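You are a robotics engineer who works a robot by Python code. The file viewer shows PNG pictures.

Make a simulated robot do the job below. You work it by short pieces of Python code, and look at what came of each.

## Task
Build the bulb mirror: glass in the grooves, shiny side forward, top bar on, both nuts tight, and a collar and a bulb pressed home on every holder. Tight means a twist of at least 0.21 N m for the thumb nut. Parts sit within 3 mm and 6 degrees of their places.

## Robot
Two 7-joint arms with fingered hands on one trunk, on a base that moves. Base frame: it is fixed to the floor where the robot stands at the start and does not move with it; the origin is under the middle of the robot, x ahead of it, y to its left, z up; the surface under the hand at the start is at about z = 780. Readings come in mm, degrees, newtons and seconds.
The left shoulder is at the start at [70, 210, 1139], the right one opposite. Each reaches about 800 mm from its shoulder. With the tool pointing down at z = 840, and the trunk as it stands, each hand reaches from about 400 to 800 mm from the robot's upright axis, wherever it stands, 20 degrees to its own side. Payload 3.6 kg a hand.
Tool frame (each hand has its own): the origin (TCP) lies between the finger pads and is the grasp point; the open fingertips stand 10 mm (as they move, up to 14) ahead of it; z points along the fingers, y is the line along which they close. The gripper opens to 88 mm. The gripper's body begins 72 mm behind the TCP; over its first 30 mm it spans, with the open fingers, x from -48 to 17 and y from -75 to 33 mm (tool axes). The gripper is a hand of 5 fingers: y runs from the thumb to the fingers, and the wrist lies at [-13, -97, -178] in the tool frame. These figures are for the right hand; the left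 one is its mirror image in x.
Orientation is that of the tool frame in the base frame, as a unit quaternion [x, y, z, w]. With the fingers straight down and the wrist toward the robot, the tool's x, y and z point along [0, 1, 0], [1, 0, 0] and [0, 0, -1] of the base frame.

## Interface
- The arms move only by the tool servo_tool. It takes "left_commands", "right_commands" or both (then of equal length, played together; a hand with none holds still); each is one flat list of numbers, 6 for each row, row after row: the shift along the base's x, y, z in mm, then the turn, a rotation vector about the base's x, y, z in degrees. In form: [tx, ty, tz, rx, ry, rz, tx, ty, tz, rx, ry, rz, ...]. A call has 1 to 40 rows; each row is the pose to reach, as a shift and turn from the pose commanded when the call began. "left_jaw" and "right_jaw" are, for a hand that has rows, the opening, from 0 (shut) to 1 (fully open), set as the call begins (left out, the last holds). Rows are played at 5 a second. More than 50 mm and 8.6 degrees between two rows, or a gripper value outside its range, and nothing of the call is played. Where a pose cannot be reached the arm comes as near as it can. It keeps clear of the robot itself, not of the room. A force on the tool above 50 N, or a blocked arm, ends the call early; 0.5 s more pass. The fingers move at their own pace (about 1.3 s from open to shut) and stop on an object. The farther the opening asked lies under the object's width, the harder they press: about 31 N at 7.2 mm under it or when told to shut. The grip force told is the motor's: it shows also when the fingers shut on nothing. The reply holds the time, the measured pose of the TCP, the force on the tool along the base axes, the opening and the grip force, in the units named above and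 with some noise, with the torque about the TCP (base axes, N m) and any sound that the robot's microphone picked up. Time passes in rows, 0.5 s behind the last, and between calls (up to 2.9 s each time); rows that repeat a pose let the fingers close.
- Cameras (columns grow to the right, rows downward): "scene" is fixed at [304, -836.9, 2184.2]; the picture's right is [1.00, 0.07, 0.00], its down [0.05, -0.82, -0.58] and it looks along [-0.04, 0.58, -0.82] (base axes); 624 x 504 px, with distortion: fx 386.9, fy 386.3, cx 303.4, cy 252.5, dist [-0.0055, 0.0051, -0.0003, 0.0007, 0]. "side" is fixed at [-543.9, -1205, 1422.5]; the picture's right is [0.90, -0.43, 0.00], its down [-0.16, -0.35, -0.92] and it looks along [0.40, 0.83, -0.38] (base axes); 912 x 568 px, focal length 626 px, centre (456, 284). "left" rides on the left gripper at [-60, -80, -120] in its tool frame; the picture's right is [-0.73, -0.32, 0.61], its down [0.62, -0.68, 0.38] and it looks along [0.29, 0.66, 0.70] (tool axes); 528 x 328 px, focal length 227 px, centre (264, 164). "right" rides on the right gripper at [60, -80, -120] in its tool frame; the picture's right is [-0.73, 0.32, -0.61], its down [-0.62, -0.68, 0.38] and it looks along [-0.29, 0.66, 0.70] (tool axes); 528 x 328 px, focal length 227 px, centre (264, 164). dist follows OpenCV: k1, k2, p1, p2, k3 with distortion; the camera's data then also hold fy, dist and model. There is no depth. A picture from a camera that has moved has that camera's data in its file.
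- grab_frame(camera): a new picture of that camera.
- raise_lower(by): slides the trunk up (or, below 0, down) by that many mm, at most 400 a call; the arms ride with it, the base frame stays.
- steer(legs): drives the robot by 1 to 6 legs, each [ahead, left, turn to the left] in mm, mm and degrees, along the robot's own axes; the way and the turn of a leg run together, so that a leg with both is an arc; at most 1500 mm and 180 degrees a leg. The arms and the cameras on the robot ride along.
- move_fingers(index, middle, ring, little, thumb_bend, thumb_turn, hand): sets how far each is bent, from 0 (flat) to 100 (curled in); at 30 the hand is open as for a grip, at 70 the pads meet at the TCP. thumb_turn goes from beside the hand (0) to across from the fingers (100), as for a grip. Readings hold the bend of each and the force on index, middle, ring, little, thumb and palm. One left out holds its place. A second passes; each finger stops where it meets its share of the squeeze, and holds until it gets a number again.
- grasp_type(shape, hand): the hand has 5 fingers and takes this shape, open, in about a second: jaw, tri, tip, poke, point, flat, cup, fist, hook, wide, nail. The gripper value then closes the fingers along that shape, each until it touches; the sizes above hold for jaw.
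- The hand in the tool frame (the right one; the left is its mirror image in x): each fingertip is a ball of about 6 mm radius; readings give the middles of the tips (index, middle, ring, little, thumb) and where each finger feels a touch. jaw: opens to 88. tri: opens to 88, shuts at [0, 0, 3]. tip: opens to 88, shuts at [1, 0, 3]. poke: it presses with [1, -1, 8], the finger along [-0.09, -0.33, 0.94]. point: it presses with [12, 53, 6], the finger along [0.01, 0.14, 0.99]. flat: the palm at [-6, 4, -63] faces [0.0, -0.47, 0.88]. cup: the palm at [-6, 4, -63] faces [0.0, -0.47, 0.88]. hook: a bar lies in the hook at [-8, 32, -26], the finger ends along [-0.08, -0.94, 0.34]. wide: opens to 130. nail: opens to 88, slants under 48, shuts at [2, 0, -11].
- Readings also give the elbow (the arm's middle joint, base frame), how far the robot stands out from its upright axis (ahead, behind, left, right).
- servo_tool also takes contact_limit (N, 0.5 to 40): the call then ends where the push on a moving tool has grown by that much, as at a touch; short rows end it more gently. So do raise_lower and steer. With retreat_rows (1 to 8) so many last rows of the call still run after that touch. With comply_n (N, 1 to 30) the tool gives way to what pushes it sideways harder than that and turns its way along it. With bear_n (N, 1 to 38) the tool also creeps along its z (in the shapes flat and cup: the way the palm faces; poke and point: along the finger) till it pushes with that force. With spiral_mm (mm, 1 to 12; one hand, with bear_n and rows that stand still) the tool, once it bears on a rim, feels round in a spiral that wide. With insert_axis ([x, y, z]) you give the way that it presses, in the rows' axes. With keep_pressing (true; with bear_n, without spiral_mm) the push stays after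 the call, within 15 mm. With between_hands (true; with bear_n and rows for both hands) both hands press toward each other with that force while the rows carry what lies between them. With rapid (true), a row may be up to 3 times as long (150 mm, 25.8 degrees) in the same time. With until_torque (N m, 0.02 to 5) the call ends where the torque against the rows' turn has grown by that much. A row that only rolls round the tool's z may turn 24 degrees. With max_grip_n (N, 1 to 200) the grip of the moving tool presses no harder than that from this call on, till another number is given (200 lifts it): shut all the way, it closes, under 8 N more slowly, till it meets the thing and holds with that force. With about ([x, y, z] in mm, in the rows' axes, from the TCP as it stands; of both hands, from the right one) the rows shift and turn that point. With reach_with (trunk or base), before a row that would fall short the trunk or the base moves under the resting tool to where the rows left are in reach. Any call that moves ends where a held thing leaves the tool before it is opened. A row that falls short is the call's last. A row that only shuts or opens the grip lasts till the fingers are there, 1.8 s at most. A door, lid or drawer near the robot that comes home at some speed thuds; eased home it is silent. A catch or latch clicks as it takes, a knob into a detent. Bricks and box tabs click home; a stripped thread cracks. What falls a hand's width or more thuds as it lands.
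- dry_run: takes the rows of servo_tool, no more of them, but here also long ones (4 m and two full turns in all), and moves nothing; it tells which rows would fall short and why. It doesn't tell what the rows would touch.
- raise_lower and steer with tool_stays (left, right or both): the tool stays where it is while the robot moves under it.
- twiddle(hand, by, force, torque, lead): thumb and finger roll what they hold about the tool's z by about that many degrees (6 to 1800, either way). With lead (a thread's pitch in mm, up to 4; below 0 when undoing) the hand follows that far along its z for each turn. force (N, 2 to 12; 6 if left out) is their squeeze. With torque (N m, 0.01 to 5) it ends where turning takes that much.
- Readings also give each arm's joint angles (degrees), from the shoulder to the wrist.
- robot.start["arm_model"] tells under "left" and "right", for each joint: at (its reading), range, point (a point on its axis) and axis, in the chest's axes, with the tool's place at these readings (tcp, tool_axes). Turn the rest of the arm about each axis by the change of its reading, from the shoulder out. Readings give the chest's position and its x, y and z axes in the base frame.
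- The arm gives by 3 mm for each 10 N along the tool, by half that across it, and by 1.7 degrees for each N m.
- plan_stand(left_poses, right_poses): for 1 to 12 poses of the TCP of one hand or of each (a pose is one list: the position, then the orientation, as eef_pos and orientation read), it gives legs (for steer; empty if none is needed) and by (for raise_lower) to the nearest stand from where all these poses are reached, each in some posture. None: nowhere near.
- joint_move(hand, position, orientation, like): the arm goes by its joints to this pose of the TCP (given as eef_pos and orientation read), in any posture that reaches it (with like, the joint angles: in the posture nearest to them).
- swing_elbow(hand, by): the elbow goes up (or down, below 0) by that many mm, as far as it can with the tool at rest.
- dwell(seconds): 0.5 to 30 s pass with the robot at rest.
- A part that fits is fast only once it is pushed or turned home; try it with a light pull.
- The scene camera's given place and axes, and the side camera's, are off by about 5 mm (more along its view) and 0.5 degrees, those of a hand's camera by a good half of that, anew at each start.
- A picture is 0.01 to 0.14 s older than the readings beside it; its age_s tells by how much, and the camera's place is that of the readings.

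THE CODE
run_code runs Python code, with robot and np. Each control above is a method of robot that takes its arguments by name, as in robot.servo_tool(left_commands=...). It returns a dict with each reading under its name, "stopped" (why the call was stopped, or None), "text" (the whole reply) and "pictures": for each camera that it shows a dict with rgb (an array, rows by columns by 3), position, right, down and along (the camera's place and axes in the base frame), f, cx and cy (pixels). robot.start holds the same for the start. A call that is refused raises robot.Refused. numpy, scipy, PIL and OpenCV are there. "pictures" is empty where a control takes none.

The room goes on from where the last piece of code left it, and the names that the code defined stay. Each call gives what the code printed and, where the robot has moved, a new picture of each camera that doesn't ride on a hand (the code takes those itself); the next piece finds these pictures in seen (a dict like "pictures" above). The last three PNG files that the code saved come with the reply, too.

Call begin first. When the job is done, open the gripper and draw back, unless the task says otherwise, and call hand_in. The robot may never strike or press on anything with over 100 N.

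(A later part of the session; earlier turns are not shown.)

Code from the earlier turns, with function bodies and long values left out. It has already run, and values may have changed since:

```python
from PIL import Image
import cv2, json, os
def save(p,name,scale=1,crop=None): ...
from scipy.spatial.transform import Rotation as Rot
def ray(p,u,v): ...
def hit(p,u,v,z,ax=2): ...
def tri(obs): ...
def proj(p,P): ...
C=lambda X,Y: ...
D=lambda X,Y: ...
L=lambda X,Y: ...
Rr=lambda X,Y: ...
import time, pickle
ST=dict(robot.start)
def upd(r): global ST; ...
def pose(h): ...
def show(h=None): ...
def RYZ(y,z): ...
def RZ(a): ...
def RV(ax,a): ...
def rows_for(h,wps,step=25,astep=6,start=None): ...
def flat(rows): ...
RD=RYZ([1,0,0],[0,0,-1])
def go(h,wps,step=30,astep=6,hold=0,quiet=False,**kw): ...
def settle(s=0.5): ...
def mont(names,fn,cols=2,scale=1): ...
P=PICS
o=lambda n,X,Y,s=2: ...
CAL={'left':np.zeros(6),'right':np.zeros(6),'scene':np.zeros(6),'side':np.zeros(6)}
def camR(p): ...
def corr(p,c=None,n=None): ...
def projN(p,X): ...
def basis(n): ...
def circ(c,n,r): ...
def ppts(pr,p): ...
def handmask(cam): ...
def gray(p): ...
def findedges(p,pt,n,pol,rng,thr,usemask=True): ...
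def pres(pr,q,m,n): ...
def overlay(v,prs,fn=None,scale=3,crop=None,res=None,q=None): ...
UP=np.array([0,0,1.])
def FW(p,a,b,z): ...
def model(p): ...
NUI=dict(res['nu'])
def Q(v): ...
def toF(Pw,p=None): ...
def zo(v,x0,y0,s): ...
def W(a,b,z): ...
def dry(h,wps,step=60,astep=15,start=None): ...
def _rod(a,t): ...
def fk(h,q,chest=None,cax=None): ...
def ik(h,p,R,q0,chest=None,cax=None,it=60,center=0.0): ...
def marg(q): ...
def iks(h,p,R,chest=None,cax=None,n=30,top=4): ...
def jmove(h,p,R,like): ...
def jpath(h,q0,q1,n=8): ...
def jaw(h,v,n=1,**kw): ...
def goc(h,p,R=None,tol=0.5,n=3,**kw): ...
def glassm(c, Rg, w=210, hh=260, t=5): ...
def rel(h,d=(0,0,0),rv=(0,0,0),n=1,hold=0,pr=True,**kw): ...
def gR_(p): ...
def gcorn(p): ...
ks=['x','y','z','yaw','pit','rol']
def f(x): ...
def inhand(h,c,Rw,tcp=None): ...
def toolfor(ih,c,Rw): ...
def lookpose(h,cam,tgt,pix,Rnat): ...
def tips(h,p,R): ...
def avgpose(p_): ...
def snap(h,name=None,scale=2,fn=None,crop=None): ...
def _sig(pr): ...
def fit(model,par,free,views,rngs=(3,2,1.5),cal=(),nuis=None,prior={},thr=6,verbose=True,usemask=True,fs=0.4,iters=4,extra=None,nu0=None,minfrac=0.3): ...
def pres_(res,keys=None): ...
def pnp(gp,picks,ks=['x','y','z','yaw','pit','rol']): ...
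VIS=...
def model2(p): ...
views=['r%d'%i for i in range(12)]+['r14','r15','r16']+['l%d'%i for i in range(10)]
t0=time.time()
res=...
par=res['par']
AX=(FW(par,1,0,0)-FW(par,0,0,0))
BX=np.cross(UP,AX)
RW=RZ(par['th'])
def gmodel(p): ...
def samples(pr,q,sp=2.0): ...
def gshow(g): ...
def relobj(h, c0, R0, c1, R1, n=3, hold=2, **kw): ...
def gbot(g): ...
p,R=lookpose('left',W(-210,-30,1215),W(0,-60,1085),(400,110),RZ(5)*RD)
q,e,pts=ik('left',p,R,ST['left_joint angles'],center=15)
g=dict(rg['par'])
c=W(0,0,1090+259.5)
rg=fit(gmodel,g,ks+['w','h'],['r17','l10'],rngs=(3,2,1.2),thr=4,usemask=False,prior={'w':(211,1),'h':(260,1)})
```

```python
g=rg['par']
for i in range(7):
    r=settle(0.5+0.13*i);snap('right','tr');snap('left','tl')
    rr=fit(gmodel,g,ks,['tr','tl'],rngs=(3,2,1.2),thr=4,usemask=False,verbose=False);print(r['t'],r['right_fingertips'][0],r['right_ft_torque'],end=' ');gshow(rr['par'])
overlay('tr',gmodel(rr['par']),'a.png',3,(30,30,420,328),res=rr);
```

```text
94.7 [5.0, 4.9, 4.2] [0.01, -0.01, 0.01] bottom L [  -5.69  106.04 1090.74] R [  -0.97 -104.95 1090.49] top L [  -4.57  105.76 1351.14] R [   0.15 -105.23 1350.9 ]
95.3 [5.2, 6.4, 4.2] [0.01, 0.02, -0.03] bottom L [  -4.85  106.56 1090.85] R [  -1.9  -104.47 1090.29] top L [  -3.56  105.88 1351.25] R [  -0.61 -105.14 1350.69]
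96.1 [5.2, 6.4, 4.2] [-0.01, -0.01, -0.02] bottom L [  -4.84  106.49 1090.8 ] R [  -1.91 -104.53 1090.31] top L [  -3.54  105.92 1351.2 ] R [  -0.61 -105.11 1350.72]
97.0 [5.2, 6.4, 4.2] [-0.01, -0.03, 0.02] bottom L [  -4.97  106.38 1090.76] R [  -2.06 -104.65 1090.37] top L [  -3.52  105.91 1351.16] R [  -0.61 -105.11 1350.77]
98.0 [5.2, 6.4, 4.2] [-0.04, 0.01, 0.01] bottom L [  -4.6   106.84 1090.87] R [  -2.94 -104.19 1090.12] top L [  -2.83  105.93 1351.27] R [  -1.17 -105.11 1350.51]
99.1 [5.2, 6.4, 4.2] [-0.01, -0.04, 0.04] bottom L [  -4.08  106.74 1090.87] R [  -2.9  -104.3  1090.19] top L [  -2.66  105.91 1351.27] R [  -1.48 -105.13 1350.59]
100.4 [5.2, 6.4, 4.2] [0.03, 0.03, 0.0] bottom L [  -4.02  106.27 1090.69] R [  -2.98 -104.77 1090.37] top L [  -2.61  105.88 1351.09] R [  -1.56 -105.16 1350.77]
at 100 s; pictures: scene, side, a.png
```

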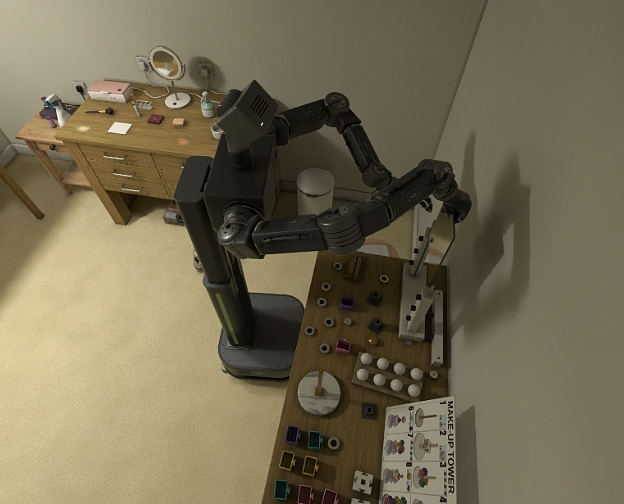

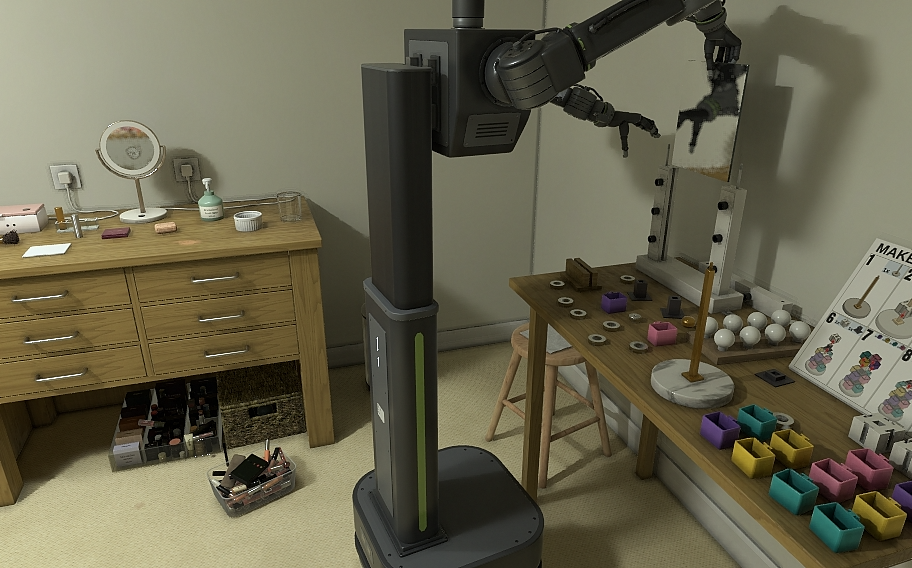

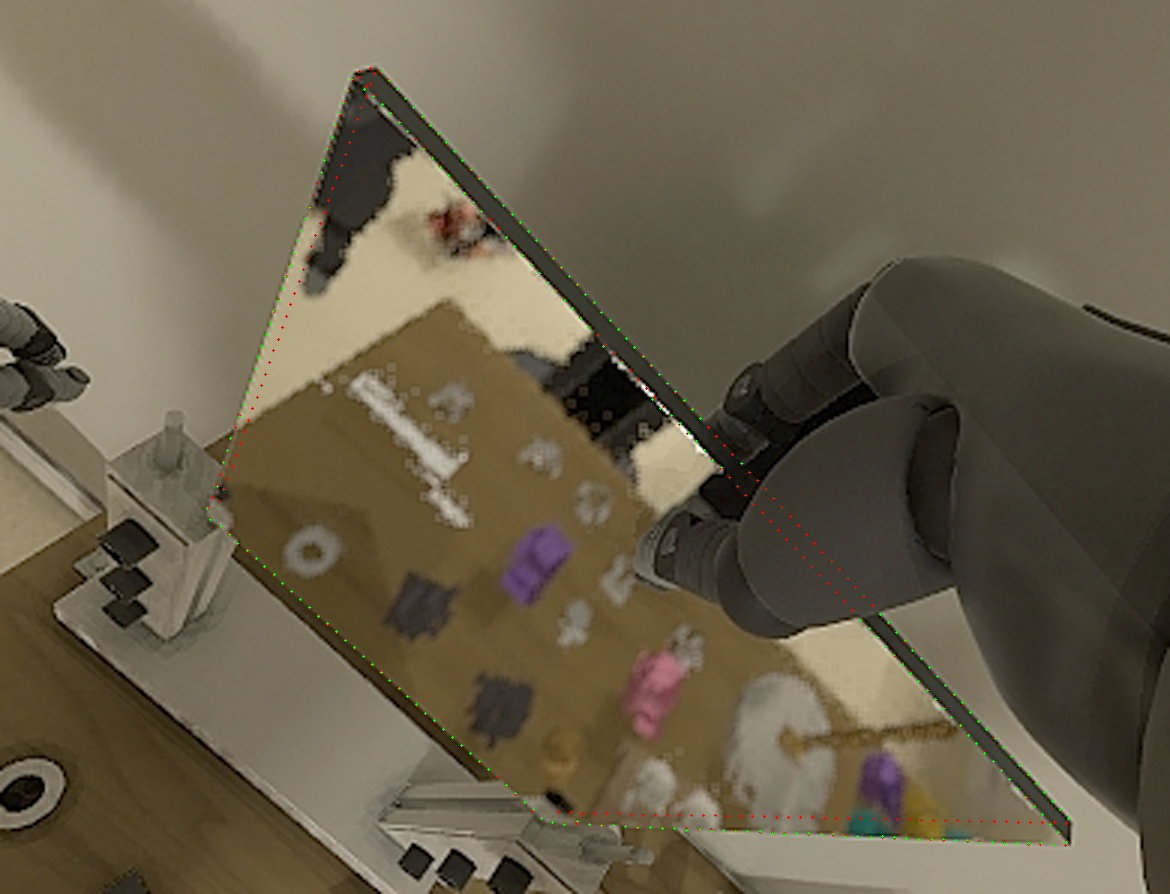

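```python
def holders(p=None):
    p=par;d={}
    for s,nm in((1,'L'),(-1,'R')):
        for j in(1,2,3): d['h%s%d'%(nm,j)]=(('cyl',FW(p,p['fa'],s*p['hb'],p['hz%d'%j]),FW(p,p['fa']-p['hl'],s*p['hb'],p['hz%d'%j]),p['hr']),-1)
    return d
HOLD=holders()
def gmeas(g):
    snap('right','tr');snap('left','tl')
    def m(p):
        d=gmodel(p);d.update({k:(x[0],x[1],lambda v,q,k=k:v=='tl' or k[2]=='3') for k,x in HOLD.items()});return d
    rr=fit(m,g,ks,['tr','tl'],rngs=(3,2,1.2),thr=4,usemask=False,verbose=False,nuis=(0.6,0.06));gshow(rr['par']);return rr
def gshift(g,d): g=dict(g);g['x']+=d[0];g['y']+=d[1];g['z']+=d[2];return g
rr=gmeas(rr['par']);print(rr['nu'])
c,Rg=gbot(rr['par']);d=W(0,0,1085)-c;print(d)
rel('right',d,n=5,hold=3);settle(1.5)
rr=gmeas(gshift(rr['par'],d))
a=overlay('tr',{},None,6,(70,160,160,240));b=overlay('tl',{},None,6,(295,130,385,210));Image.fromarray(np.hstack([a,b])).save('a.png')
```

```text
bottom L [  -3.46  106.58 1090.8 ] R [  -2.45 -104.46 1090.33] top L [  -2.31  106.01 1351.2 ] R [  -1.31 -105.03 1350.74]
{'tr': array([ 0.34,  0.08, -0.08,  0.01, -0.02, -0.02]), 'tl': array([ 0.33,  0.33,  0.21,  0.01, -0.02,  0.01])}
[ 2.79 -1.44 -5.57]
p [ 669.6  -71.9 1318. ] F [-0.01, -0.18, -4.94] T [-0.02, 0.01, -0.01] gap 0.0 ff [17.7, 5.3, 3.8, 0.7, 27.5, 0.1] | None ['right_touch: [[6.4, 2.9, 3.4], [-8.4, -0.3, 3.8], [-22.2, -1.4, 0.5], [-34.7, -4.8, -11.3], [-0.2, -3.5, 1.6]]']
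bottom L [  -0.63  106.13 1085.26] R [   0.21 -104.91 1084.59] top L [   0.61  105.31 1345.66] R [   1.45 -105.73 1344.99]
at 104 s; pictures: scene, side, a.png
```

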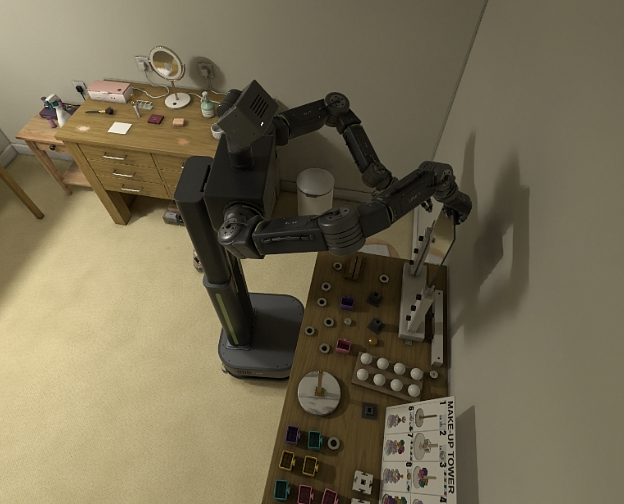

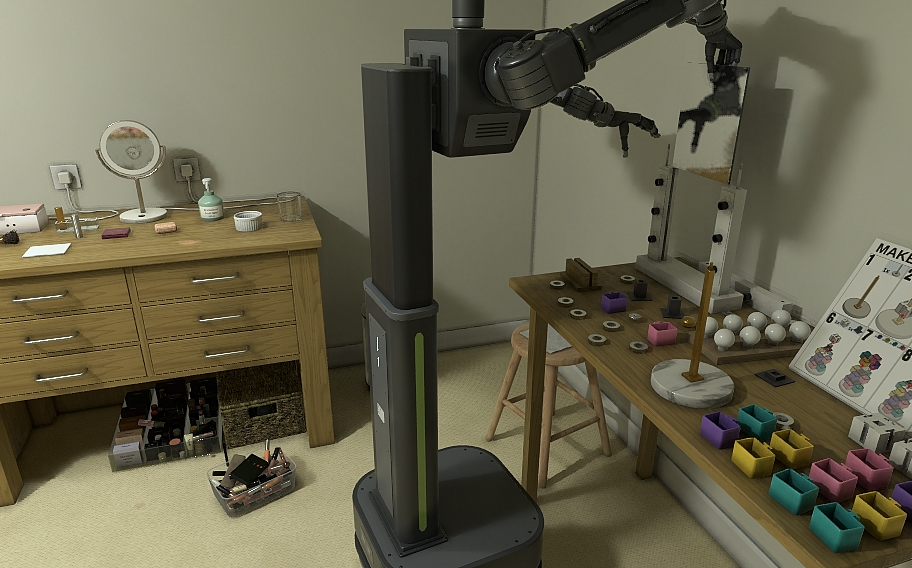

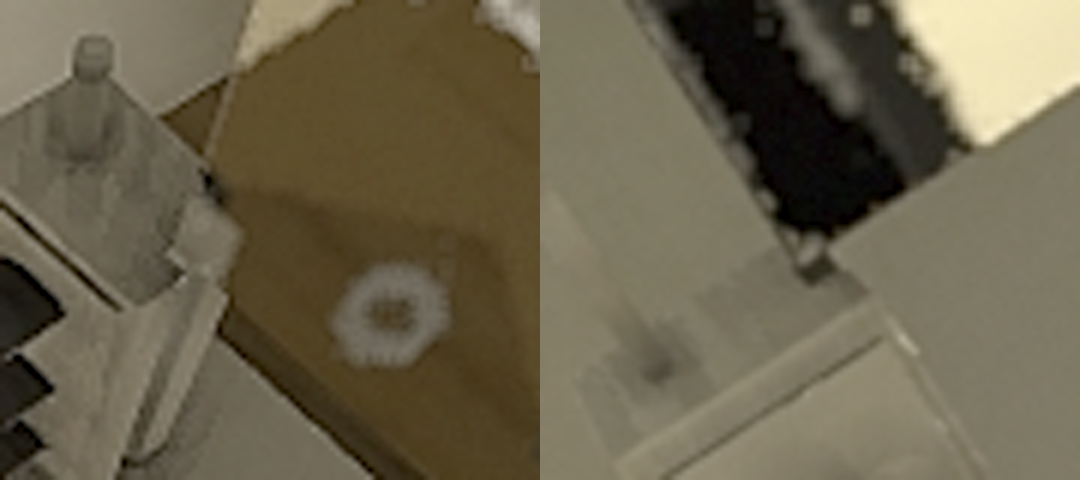

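```python
d=-BX*0.6+AX*0.2
rel('right',d,n=1,hold=1,pr=False)
r=rel('right',(0,0,-16),n=16,hold=2,contact_limit=2.5)
rr=gmeas(gshift(rr['par'],[0,0,pose('right')[0][2]-1317]))
a=overlay('tr',{},None,6,(70,160,160,240));b=overlay('tl',{},None,6,(295,130,385,210));Image.fromarray(np.hstack([a,b])).save('a.png')
```

```text
p [ 673.1  -72.2 1312.7] F [0.4, -0.1, -5.4] T [-0.03, 0.0, 0.0] gap 0.0 ff [18.0, 5.4, 5.0, 0.2, 28.5, 0.1] | stopped in row 8 (right hand): the force on the tool changed by as much as was asked; the commanded pose now lies on the row's line, as far along as the tool got ['right_touch: [[5.9, 3.1, 3.6], [-8.0, -0.6, 3.4], [-21.6, -2.9, -0.5], -, [-0.1, -3.9, 2.4]]', "stopped in row 8 (right hand): the force on the tool changed by as much as was asked; the commanded pose now lies on the row's line, as far along as the tool got"]
bottom L [   0.51  100.5  1078.  ] R [   0.38 -110.51 1081.64] top L [   1.9   104.99 1338.36] R [   1.77 -106.02 1342.  ]
at 107 s; pictures: scene, side, a.png
```

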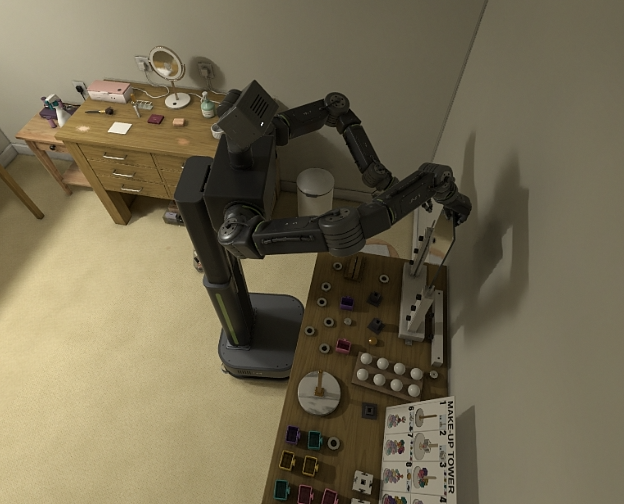

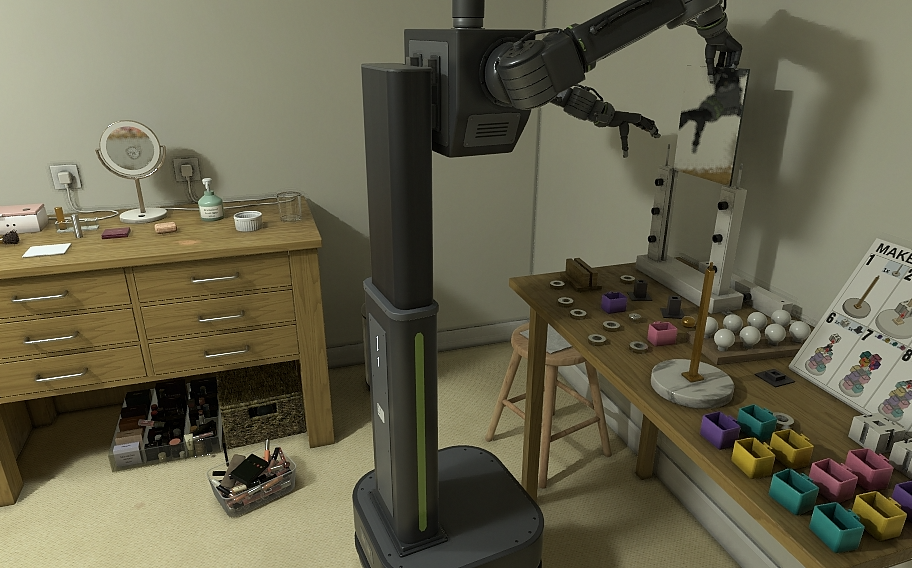

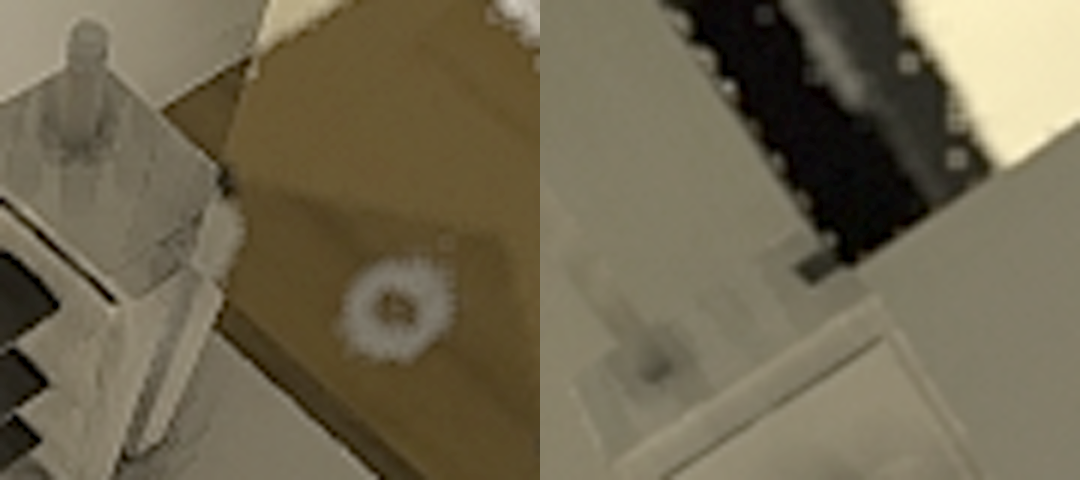

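```python
rel('right',(0,0,8),n=4,hold=1)
rr=gmeas(gshift(rr['par'],[0,0,8]))
relobj('right',*gbot(rr['par']),W(0,0,1087),RW,n=4);settle(1)
g=dict(rr['par']);c=W(0,0,1087+260);g.update(x=c[0],y=c[1],z=c[2],yaw=par['th'],pit=0,rol=0)
rr=gmeas(g);P['r18']=P['tr'];P['l11']=P['tl']
for cam,tgt,pix,yaw in((W(-190,-40,1190),W(0,-100,1085),(400,130),0),(W(-170,20,1170),W(0,-100,1085),(430,110),-10)):
    p,R=lookpose('left',cam,tgt,pix,RZ(yaw)*RD)
    print(toF(p),np.round([toF(x) for x in tips('left',p,R)]).tolist());q,e,pts=ik('left',p,R,ST['left_joint angles'],center=15);print(q,e,pts[3],pts[5])
print(fk('right',ST['right_joint angles'])[2][3:6])
```

```text
p [ 670.1  -72.5 1318.6] F [0.7, 0.1, -5.8] T [0.0, -0.01, 0.01] gap 0.0 ff [18.2, 5.4, 4.7, 0.2, 28.4, 0.0] | None ['right_touch: [[6.1, 2.9, 3.8], [-8.6, -0.3, 3.3], [-21.9, -3.3, -0.2], -, [0.0, -3.7, 1.8]]']
bottom L [  -0.05  102.92 1086.3 ] R [  -0.21 -108.11 1087.87] top L [   1.34  104.87 1346.69] R [   1.18 -106.17 1348.27]
p [ 670.2  -70.9 1321.2] F [-0.1, 0.04, -4.75] T [-0.01, -0.01, -0.01] gap 0.0 ff [18.0, 5.4, 4.7, 0.2, 28.4, 0.1] | None ['right_touch: [[6.0, 3.0, 3.2], [-7.7, 0.0, 3.0], [-22.1, -3.2, -0.1], -, [-0.4, -4.1, 1.6]]']
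bottom L [  -0.94  104.37 1087.91] R [  -0.91 -106.68 1088.75] top L [   0.11  105.41 1348.31] R [   0.15 -105.64 1349.15]
[ -65.75   10.14 1109.92] [[-21.0, 12.0, 1132.0], [-20.0, 26.0, 1129.0], [-23.0, 40.0, 1128.0], [-34.0, 54.0, 1138.0], [-109.0, 2.0, 1086.0]]
[  82.43   15.82 -104.53   95.97   10.71  -67.84  111.7 ] 1.3297596613198116e-11 [ 373.02  269.28 1297.81] [ 438.44   -3.79 1215.3 ]
[ -38.08   42.11 1089.54] [[6.0, 38.0, 1113.0], [9.0, 52.0, 1108.0], [9.0, 66.0, 1106.0], [1.0, 83.0, 1115.0], [-82.0, 40.0, 1065.0]]
[ 72.14  24.51 -94.51  90.62   3.09 -45.98 103.47] 6.3346591475696936e-12 [ 350.11  313.55 1253.45] [ 480.18   59.81 1187.47]
[[ 342.   -274.1  1483.26]
 [ 426.66 -227.71 1497.69]
 [ 569.58  -90.71 1497.03]]
at 110 s; pictures: scene, side
```

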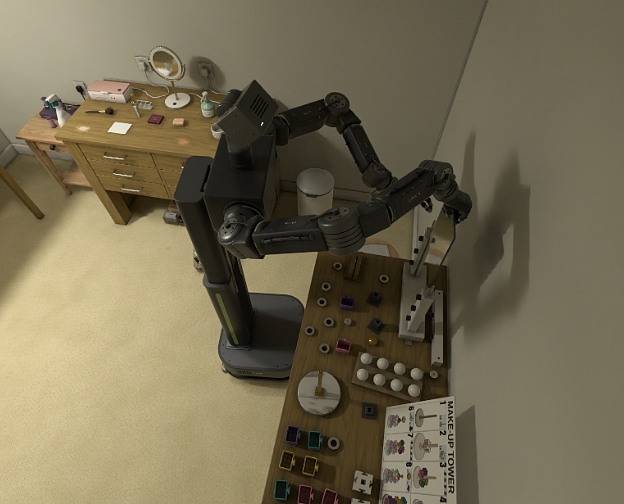

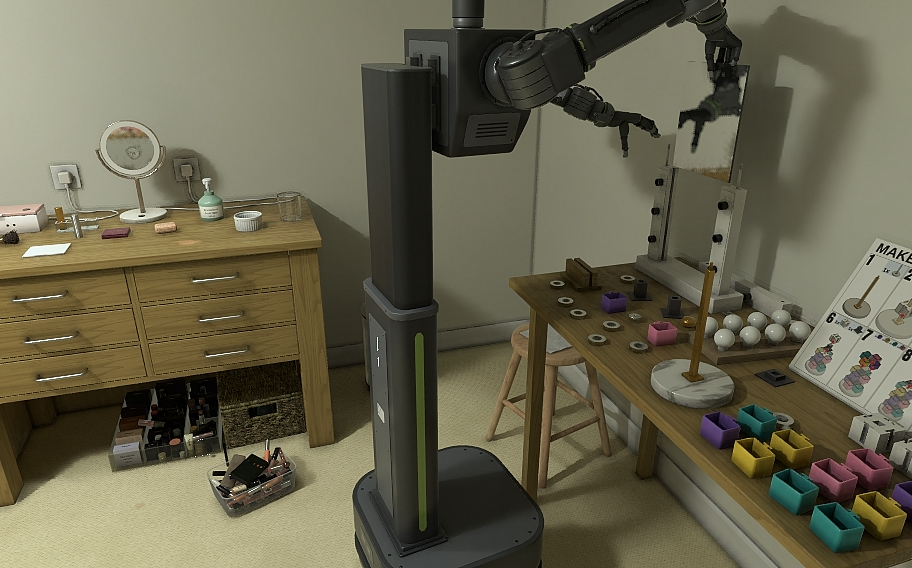

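```python
p,R=lookpose('left',W(-225,-30,1190),W(0,-100,1085),(400,130),RZ(0)*RD)
print(toF(p),np.round([toF(x) for x in tips('left',p,R)]).tolist())
go('left',[(pose('left')[0]-AX*55,None),(p,R)],step=20,astep=4);settle(1)
rr=gmeas(rr['par']);P['r19']=P['tr'];P['l12']=P['tl']
overlay('tl',gmodel(rr['par']),'a.png',4,(150,30,480,300),res=rr);
```

```text
[ -96.     19.21 1117.18] [[-53.0, 21.0, 1142.0], [-52.0, 36.0, 1138.0], [-54.0, 50.0, 1137.0], [-66.0, 64.0, 1147.0], [-137.0, 11.0, 1090.0]]
left p [ 575.7  -40.  1117.7] y [0.856, 0.047, 0.515] z [0.509, -0.251, -0.824] F [-1.1, 0.6, 0.2] T [0.02, -0.04, -0.01] gap 87.7 grip 0.0
   q [77.5, 21.3, -101.0, 106.1, 2.0, -74.0, 111.2] elbow [356.9, 293.8, 1279.1] ff [0.0, 0.0, 0.0, 0.0, 0.0, 0.1]
   stopped: None t 112.8 base [0.2, 0.4, -0.0] chest [6.3, -0.4, 1348.8]
   EXTRA ['right_touch: [[6.5, 3.0, 4.1], [-8.2, -0.2, 3.3], [-22.1, -2.8, 0.2], -, [0.4, -3.9, 1.8]]']
bottom L [  -1.28  103.4  1088.32] R [  -0.88 -107.65 1088.82] top L [  -0.08  104.02 1348.72] R [   0.32 -107.03 1349.22]
at 114 s; pictures: scene, side, a.png
```

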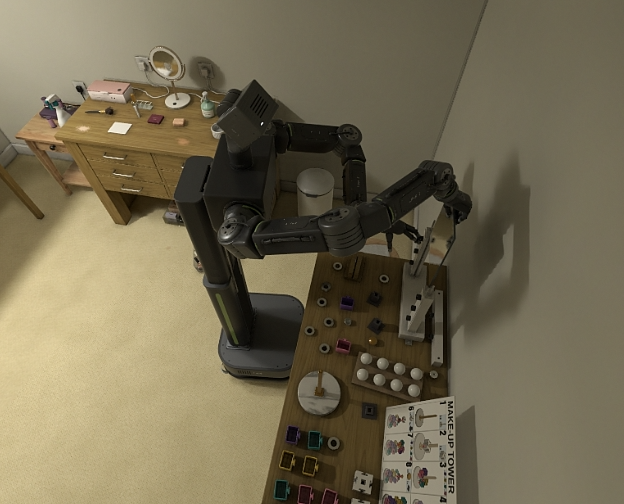

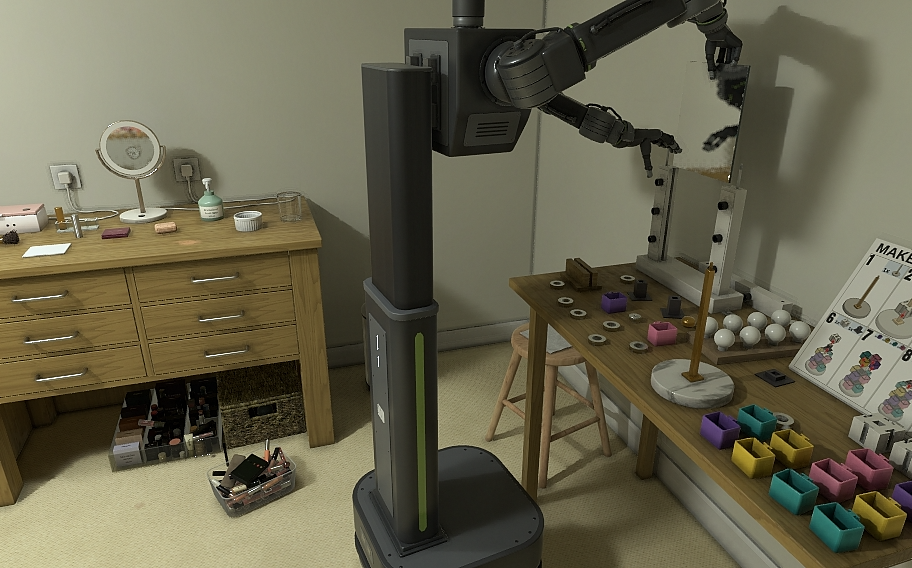

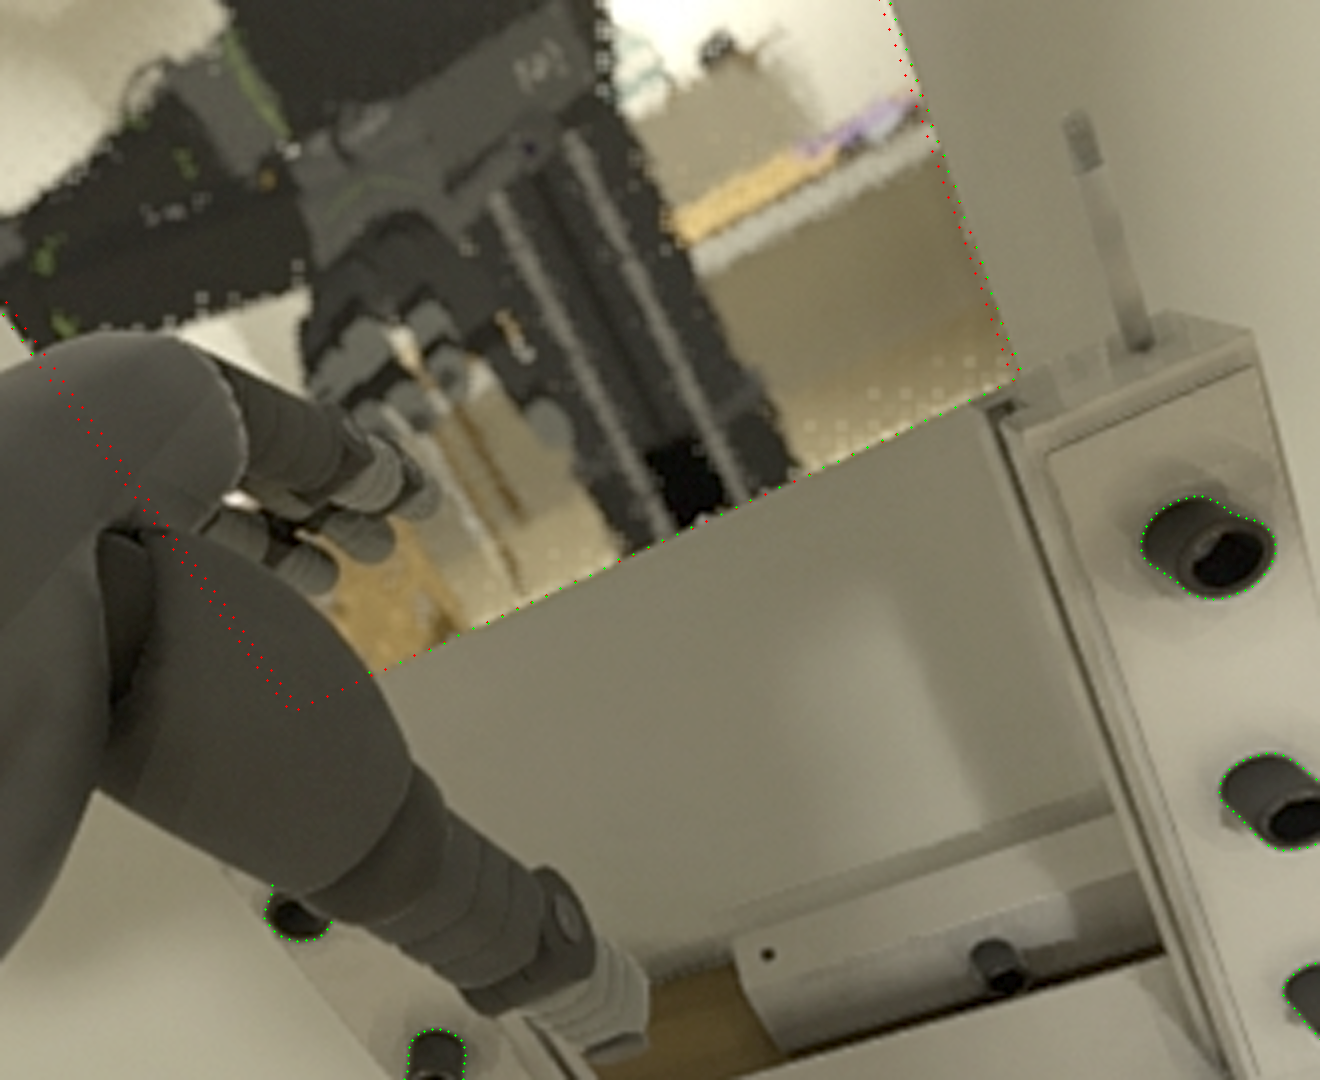

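```python
g=dict(rr['par']);g['w']=212.
d=BX*1.9+AX*1.0+[0,0,-3]
rel('right',d,n=3,hold=3,pr=False);settle(1)
rr=gmeas(gshift(g,d));z0=pose('right')[0][2]
r=rel('right',(0,0,-16),n=16,hold=2,contact_limit=2.5)
rr=gmeas(gshift(rr['par'],[0,0,pose('right')[0][2]-z0]))
a=overlay('tr',{},None,6,(70,160,160,240));b=overlay('tl',{},None,6,(360,90,450,170));Image.fromarray(np.hstack([a,b])).save('a.png')
```

```text
bottom L [  -0.83  108.95 1085.94] R [   0.13 -103.04 1084.6 ] top L [   1.35  107.31 1346.34] R [   2.31 -104.68 1344.99]
p [ 671.2  -70.3 1313. ] F [-0.9, -0.7, -3.6] T [0.04, 0.01, -0.04] gap 0.0 ff [18.6, 5.6, 4.4, 0.2, 29.0, 0.0] | stopped in row 9 (right hand): the force on the tool changed by as much as was asked; the commanded pose now lies on the row's line, as far along as the tool got ['right_touch: [[5.3, 3.4, 3.7], [-7.6, 0.1, 3.4], [-21.3, -1.8, 0.9], [-34.2, -3.8, -10.4], [-0.5, -3.8, 2.4]]', "stopped in row 9 (right hand): the force on the tool changed by as much as was asked; the commanded pose now lies on the row's line, as far along as the tool got"]
bottom L [  -0.49  110.84 1081.44] R [   0.73 -101.12 1077.85] top L [   1.46  106.45 1341.8 ] R [   2.68 -105.51 1338.21]
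at 119 s; pictures: scene, side, a.png
```

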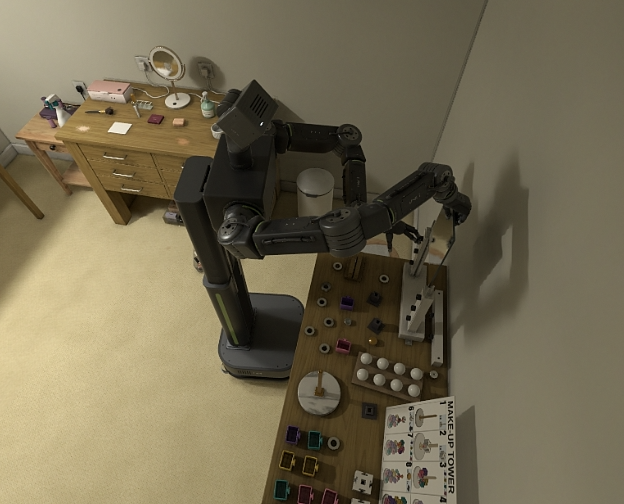

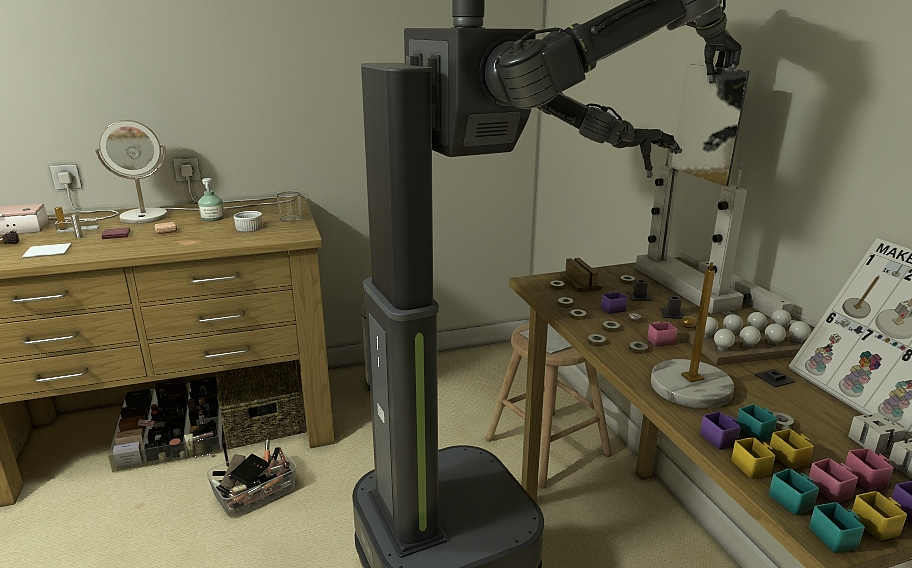

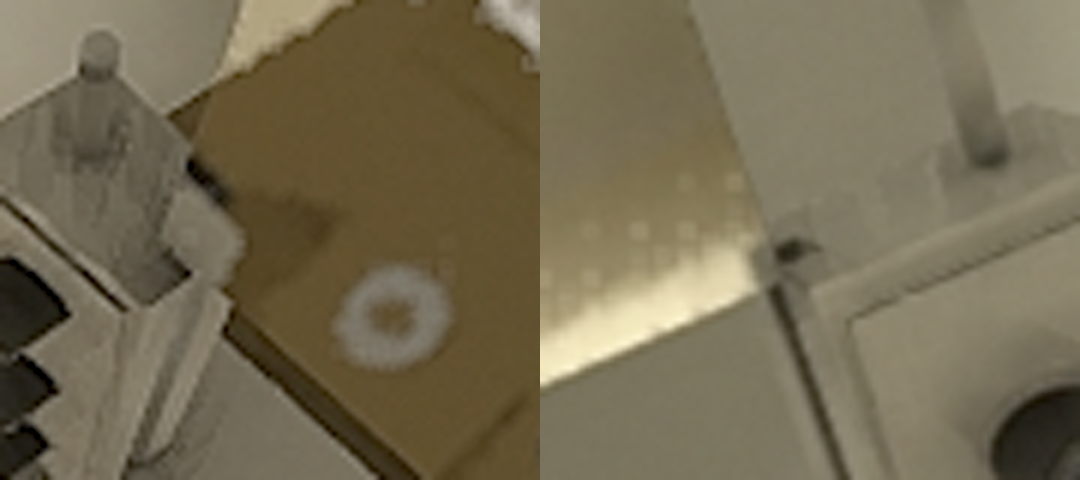

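```python
g=rr['par'];c,Rg=gbot(g);cl=c+Rg.as_matrix()[:,1]*106
R1=RV(AX,1.5)*Rg;cl1=cl+[0,0,2]-BX*3
relobj('right',cl,Rg,cl1,R1,n=8,hold=2)
def gset(g,cb,Rg):
    g=dict(g);c=cb+g['h']*Rg.as_matrix()[:,2];y,p_,r_=Rg.as_euler('ZYX',degrees=True);g.update(x=c[0],y=c[1],z=c[2],yaw=y,pit=p_,rol=r_);return g
def gR_(p): return Rot.from_euler('ZYX',[p['yaw'],p['pit'],p['rol']],degrees=True).as_matrix()
rr=gmeas(gset(g,cl1-R1.as_matrix()[:,1]*106,R1))
d=-BX*3
rel('right',d,n=4,hold=2)
rr=gmeas(gshift(rr['par'],d))
a=overlay('tr',{},None,6,(70,160,160,240));b=overlay('tl',{},None,6,(360,90,450,170));Image.fromarray(np.hstack([a,b])).save('a.png')
```

```text
p [ 669.8  -77.  1310.3] F [-0.32, 0.01, -4.63] T [-0.02, 0.01, 0.0] gap 0.0 ff [18.4, 5.3, 4.0, 0.9, 28.6, 0.0] | None ['right_touch: [[6.5, 3.4, 3.7], [-6.7, 0.0, 2.8], [-22.2, -1.7, 0.4], [-34.2, -4.3, -10.7], [0.4, -4.2, 2.5]]']
bottom L [  -1.34  105.18 1081.17] R [   1.29 -106.73 1075.55] top L [   0.55   98.3  1341.48] R [   3.18 -113.61 1335.85]
p [ 670.3  -80.4 1311.3] F [-0.26, 0.07, -5.42] T [0.02, 0.0, -0.02] gap 0.0 ff [19.4, 3.6, 3.6, 1.4, 28.0, 0.0] | None ['right_touch: [[6.3, 2.9, 3.4], [-8.6, 0.2, 2.8], [-22.5, -2.3, 0.1], [-33.5, -5.1, -11.2], [-1.7, -4.1, 1.7]]']
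bottom L [   0.38  105.26 1082.75] R [   1.44 -106.55 1073.8 ] top L [   1.96   94.27 1342.92] R [   3.02 -117.54 1333.96]
at 123 s; pictures: scene, side, a.png
```

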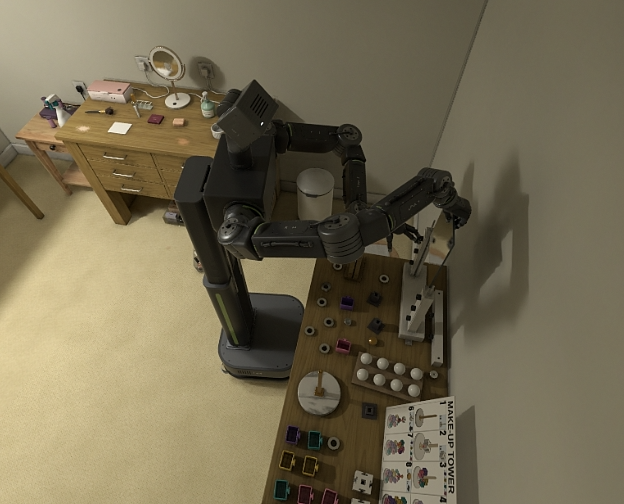

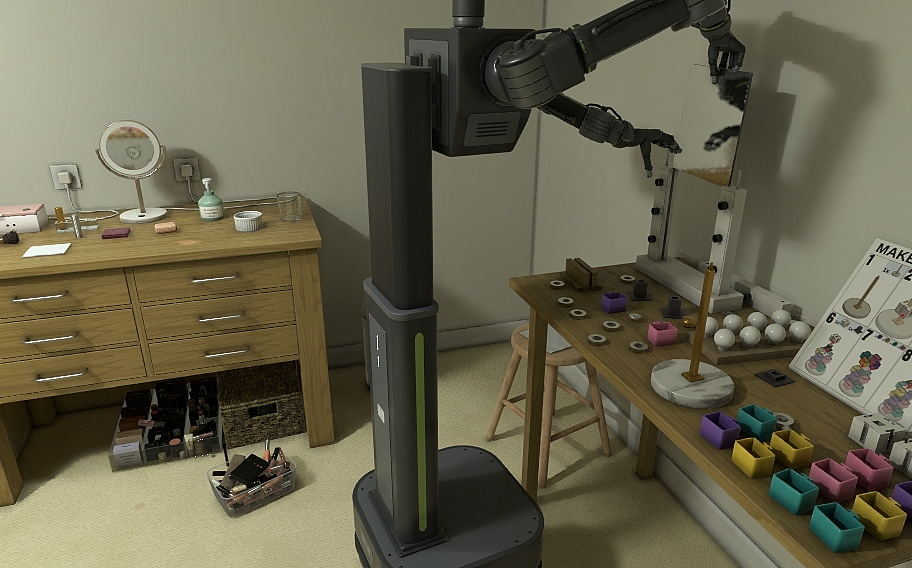

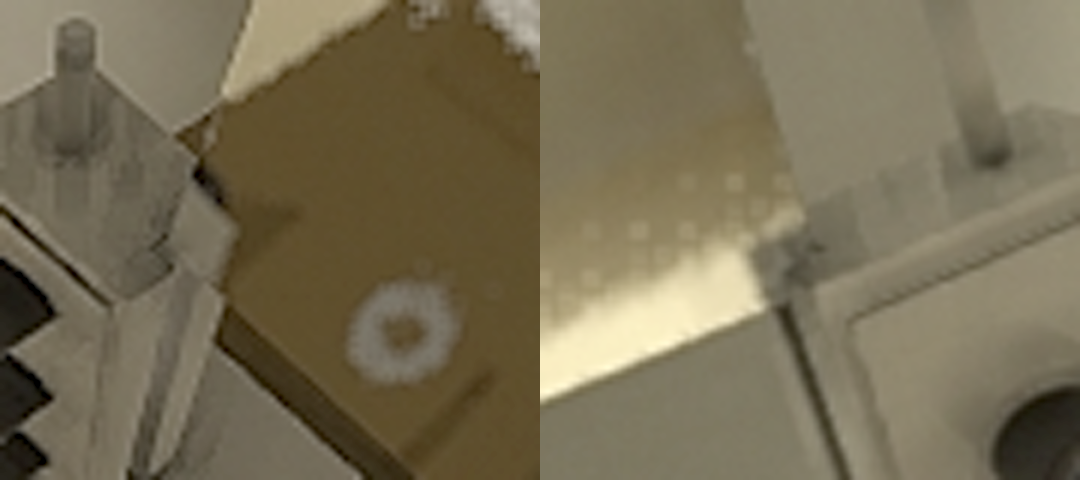

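```python
z0=pose('right')[0][2]
r=rel('right',np.array([0,0,-8])+BX*1.0,n=8,hold=2,contact_limit=2.5)
rr=gmeas(gshift(rr['par'],[0,0,pose('right')[0][2]-z0]))
a=overlay('tr',{},None,6,(70,160,160,240));b=overlay('tl',{},None,6,(360,90,450,170));Image.fromarray(np.hstack([a,b])).save('a.png')
```

```text
p [ 669.7  -79.6 1302.4] F [0.25, -0.29, -4.97] T [0.0, 0.05, -0.06] gap 0.0 ff [19.4, 4.0, 3.1, 1.3, 27.8, 0.0] | None ['right_touch: [[7.1, 2.0, 4.2], [-7.8, 0.0, 3.3], [-23.3, -1.6, 0.0], [-35.2, -4.1, -12.1], [-1.0, -4.3, 1.9]]']
bottom L [  -0.38  105.64 1074.47] R [   1.16 -106.18 1065.69] top L [   0.84   94.86 1334.65] R [   2.39 -116.95 1325.87]
at 125 s; pictures: scene, side, a.png
```

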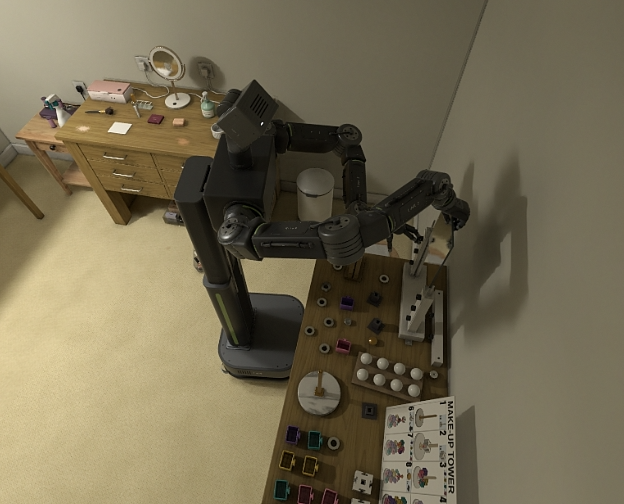

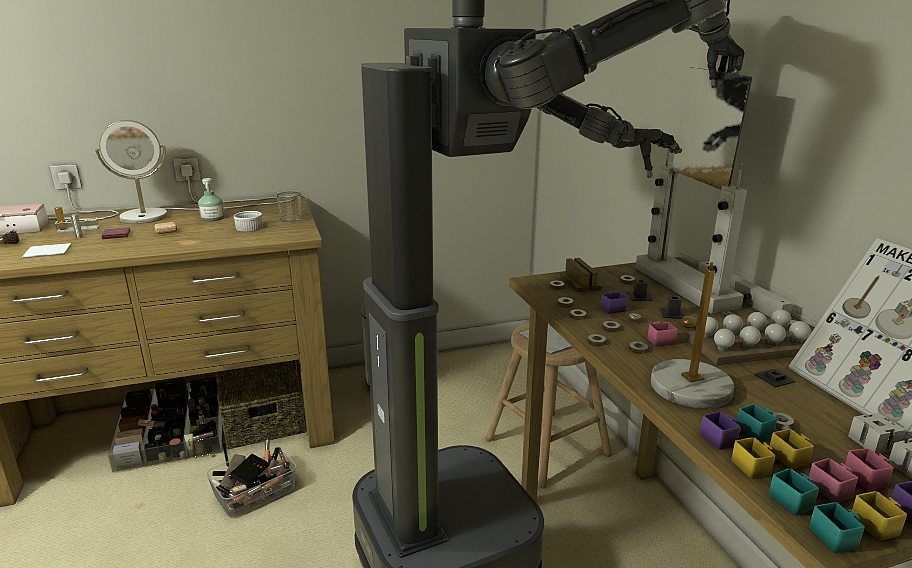

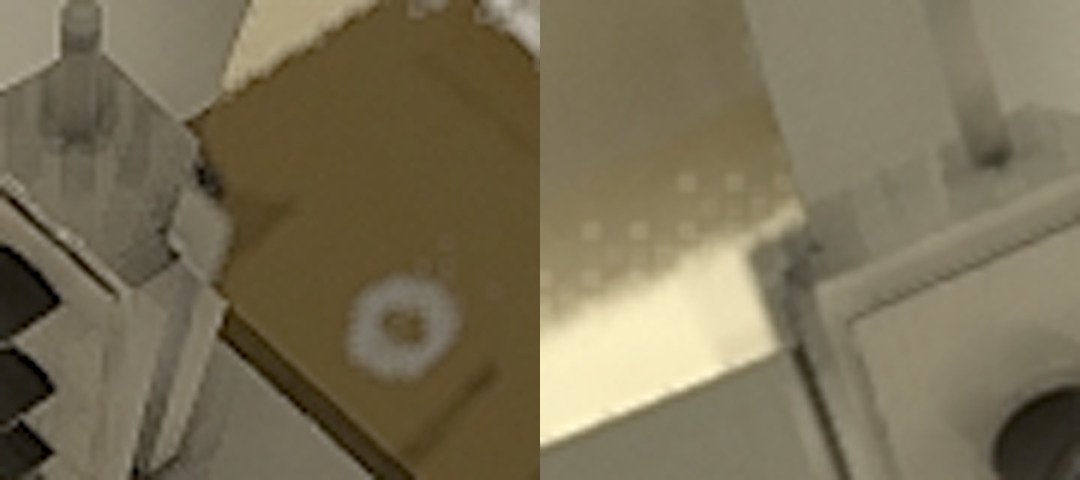

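```python
r=rel('right',np.array([0,0,-6])+BX*9.8-AX*1.4,-AX*1.5,n=8,hold=2,contact_limit=3)
g=gset(rr['par'],W(0,0,1064),RW)
rr=gmeas(g)
go('left',[(W(-170,150,1130),None),(W(-190,330,1180),RZ(-25)*RD)],step=25,astep=5,quiet=True)
r=rel('right',(0,0,-100),n=25,hold=2,contact_limit=3)
snap('right','r20',2,'a.png');
```

```text
p [ 669.7  -69.7 1296. ] F [-0.14, 0.15, -5.47] T [0.01, -0.01, 0.0] gap 0.0 ff [20.0, 3.8, 3.1, 1.7, 28.5, 0.0] | None ['right_touch: [[6.9, 3.2, 4.3], [-8.3, 0.7, 2.4], [-23.1, -2.9, 0.2], [-34.7, -5.7, -10.9], [-2.0, -4.8, 2.2]]']
bottom L [  -0.5   106.78 1063.79] R [   1.18 -105.21 1063.36] top L [  -0.88  106.24 1324.2 ] R [   0.8  -105.75 1323.76]
left p [ 522.8  282.  1179.1] y [0.906, -0.424, 0.002] z [0.003, 0.002, -1.0] F [-0.3, 0.9, 0.1] T [0.01, -0.01, 0.0] gap 87.8 grip 0.1
   q [113.9, 70.7, -116.6, 111.5, 84.4, -47.7, 18.5] elbow [190.9, 493.0, 1389.7] ff [0.0, 0.1, 0.0, 0.1, 0.0, 0.1]
   stopped: None t 131.7 base [0.2, 0.4, -0.0] chest [5.6, 1.9, 1349.6]
   EXTRA ['right_touch: [[5.8, 2.3, 3.9], [-8.3, 0.0, 3.0], [-22.9, -3.4, 0.0], [-34.2, -5.1, -11.1], [-0.9, -3.9, 2.2]]']
p [ 670.6  -69.1 1197.9] F [0.16, -0.23, -4.88] T [-0.02, -0.01, -0.02] gap 0.0 ff [19.9, 3.8, 3.2, 1.1, 28.3, 0.0] | None ['right_touch: [[6.3, 3.3, 4.4], [-8.4, -0.4, 3.1], [-22.2, -2.2, 1.3], [-34.3, -4.8, -9.9], [-0.7, -4.0, 2.2]]']
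at 138 s; pictures: scene, side, a.png
```

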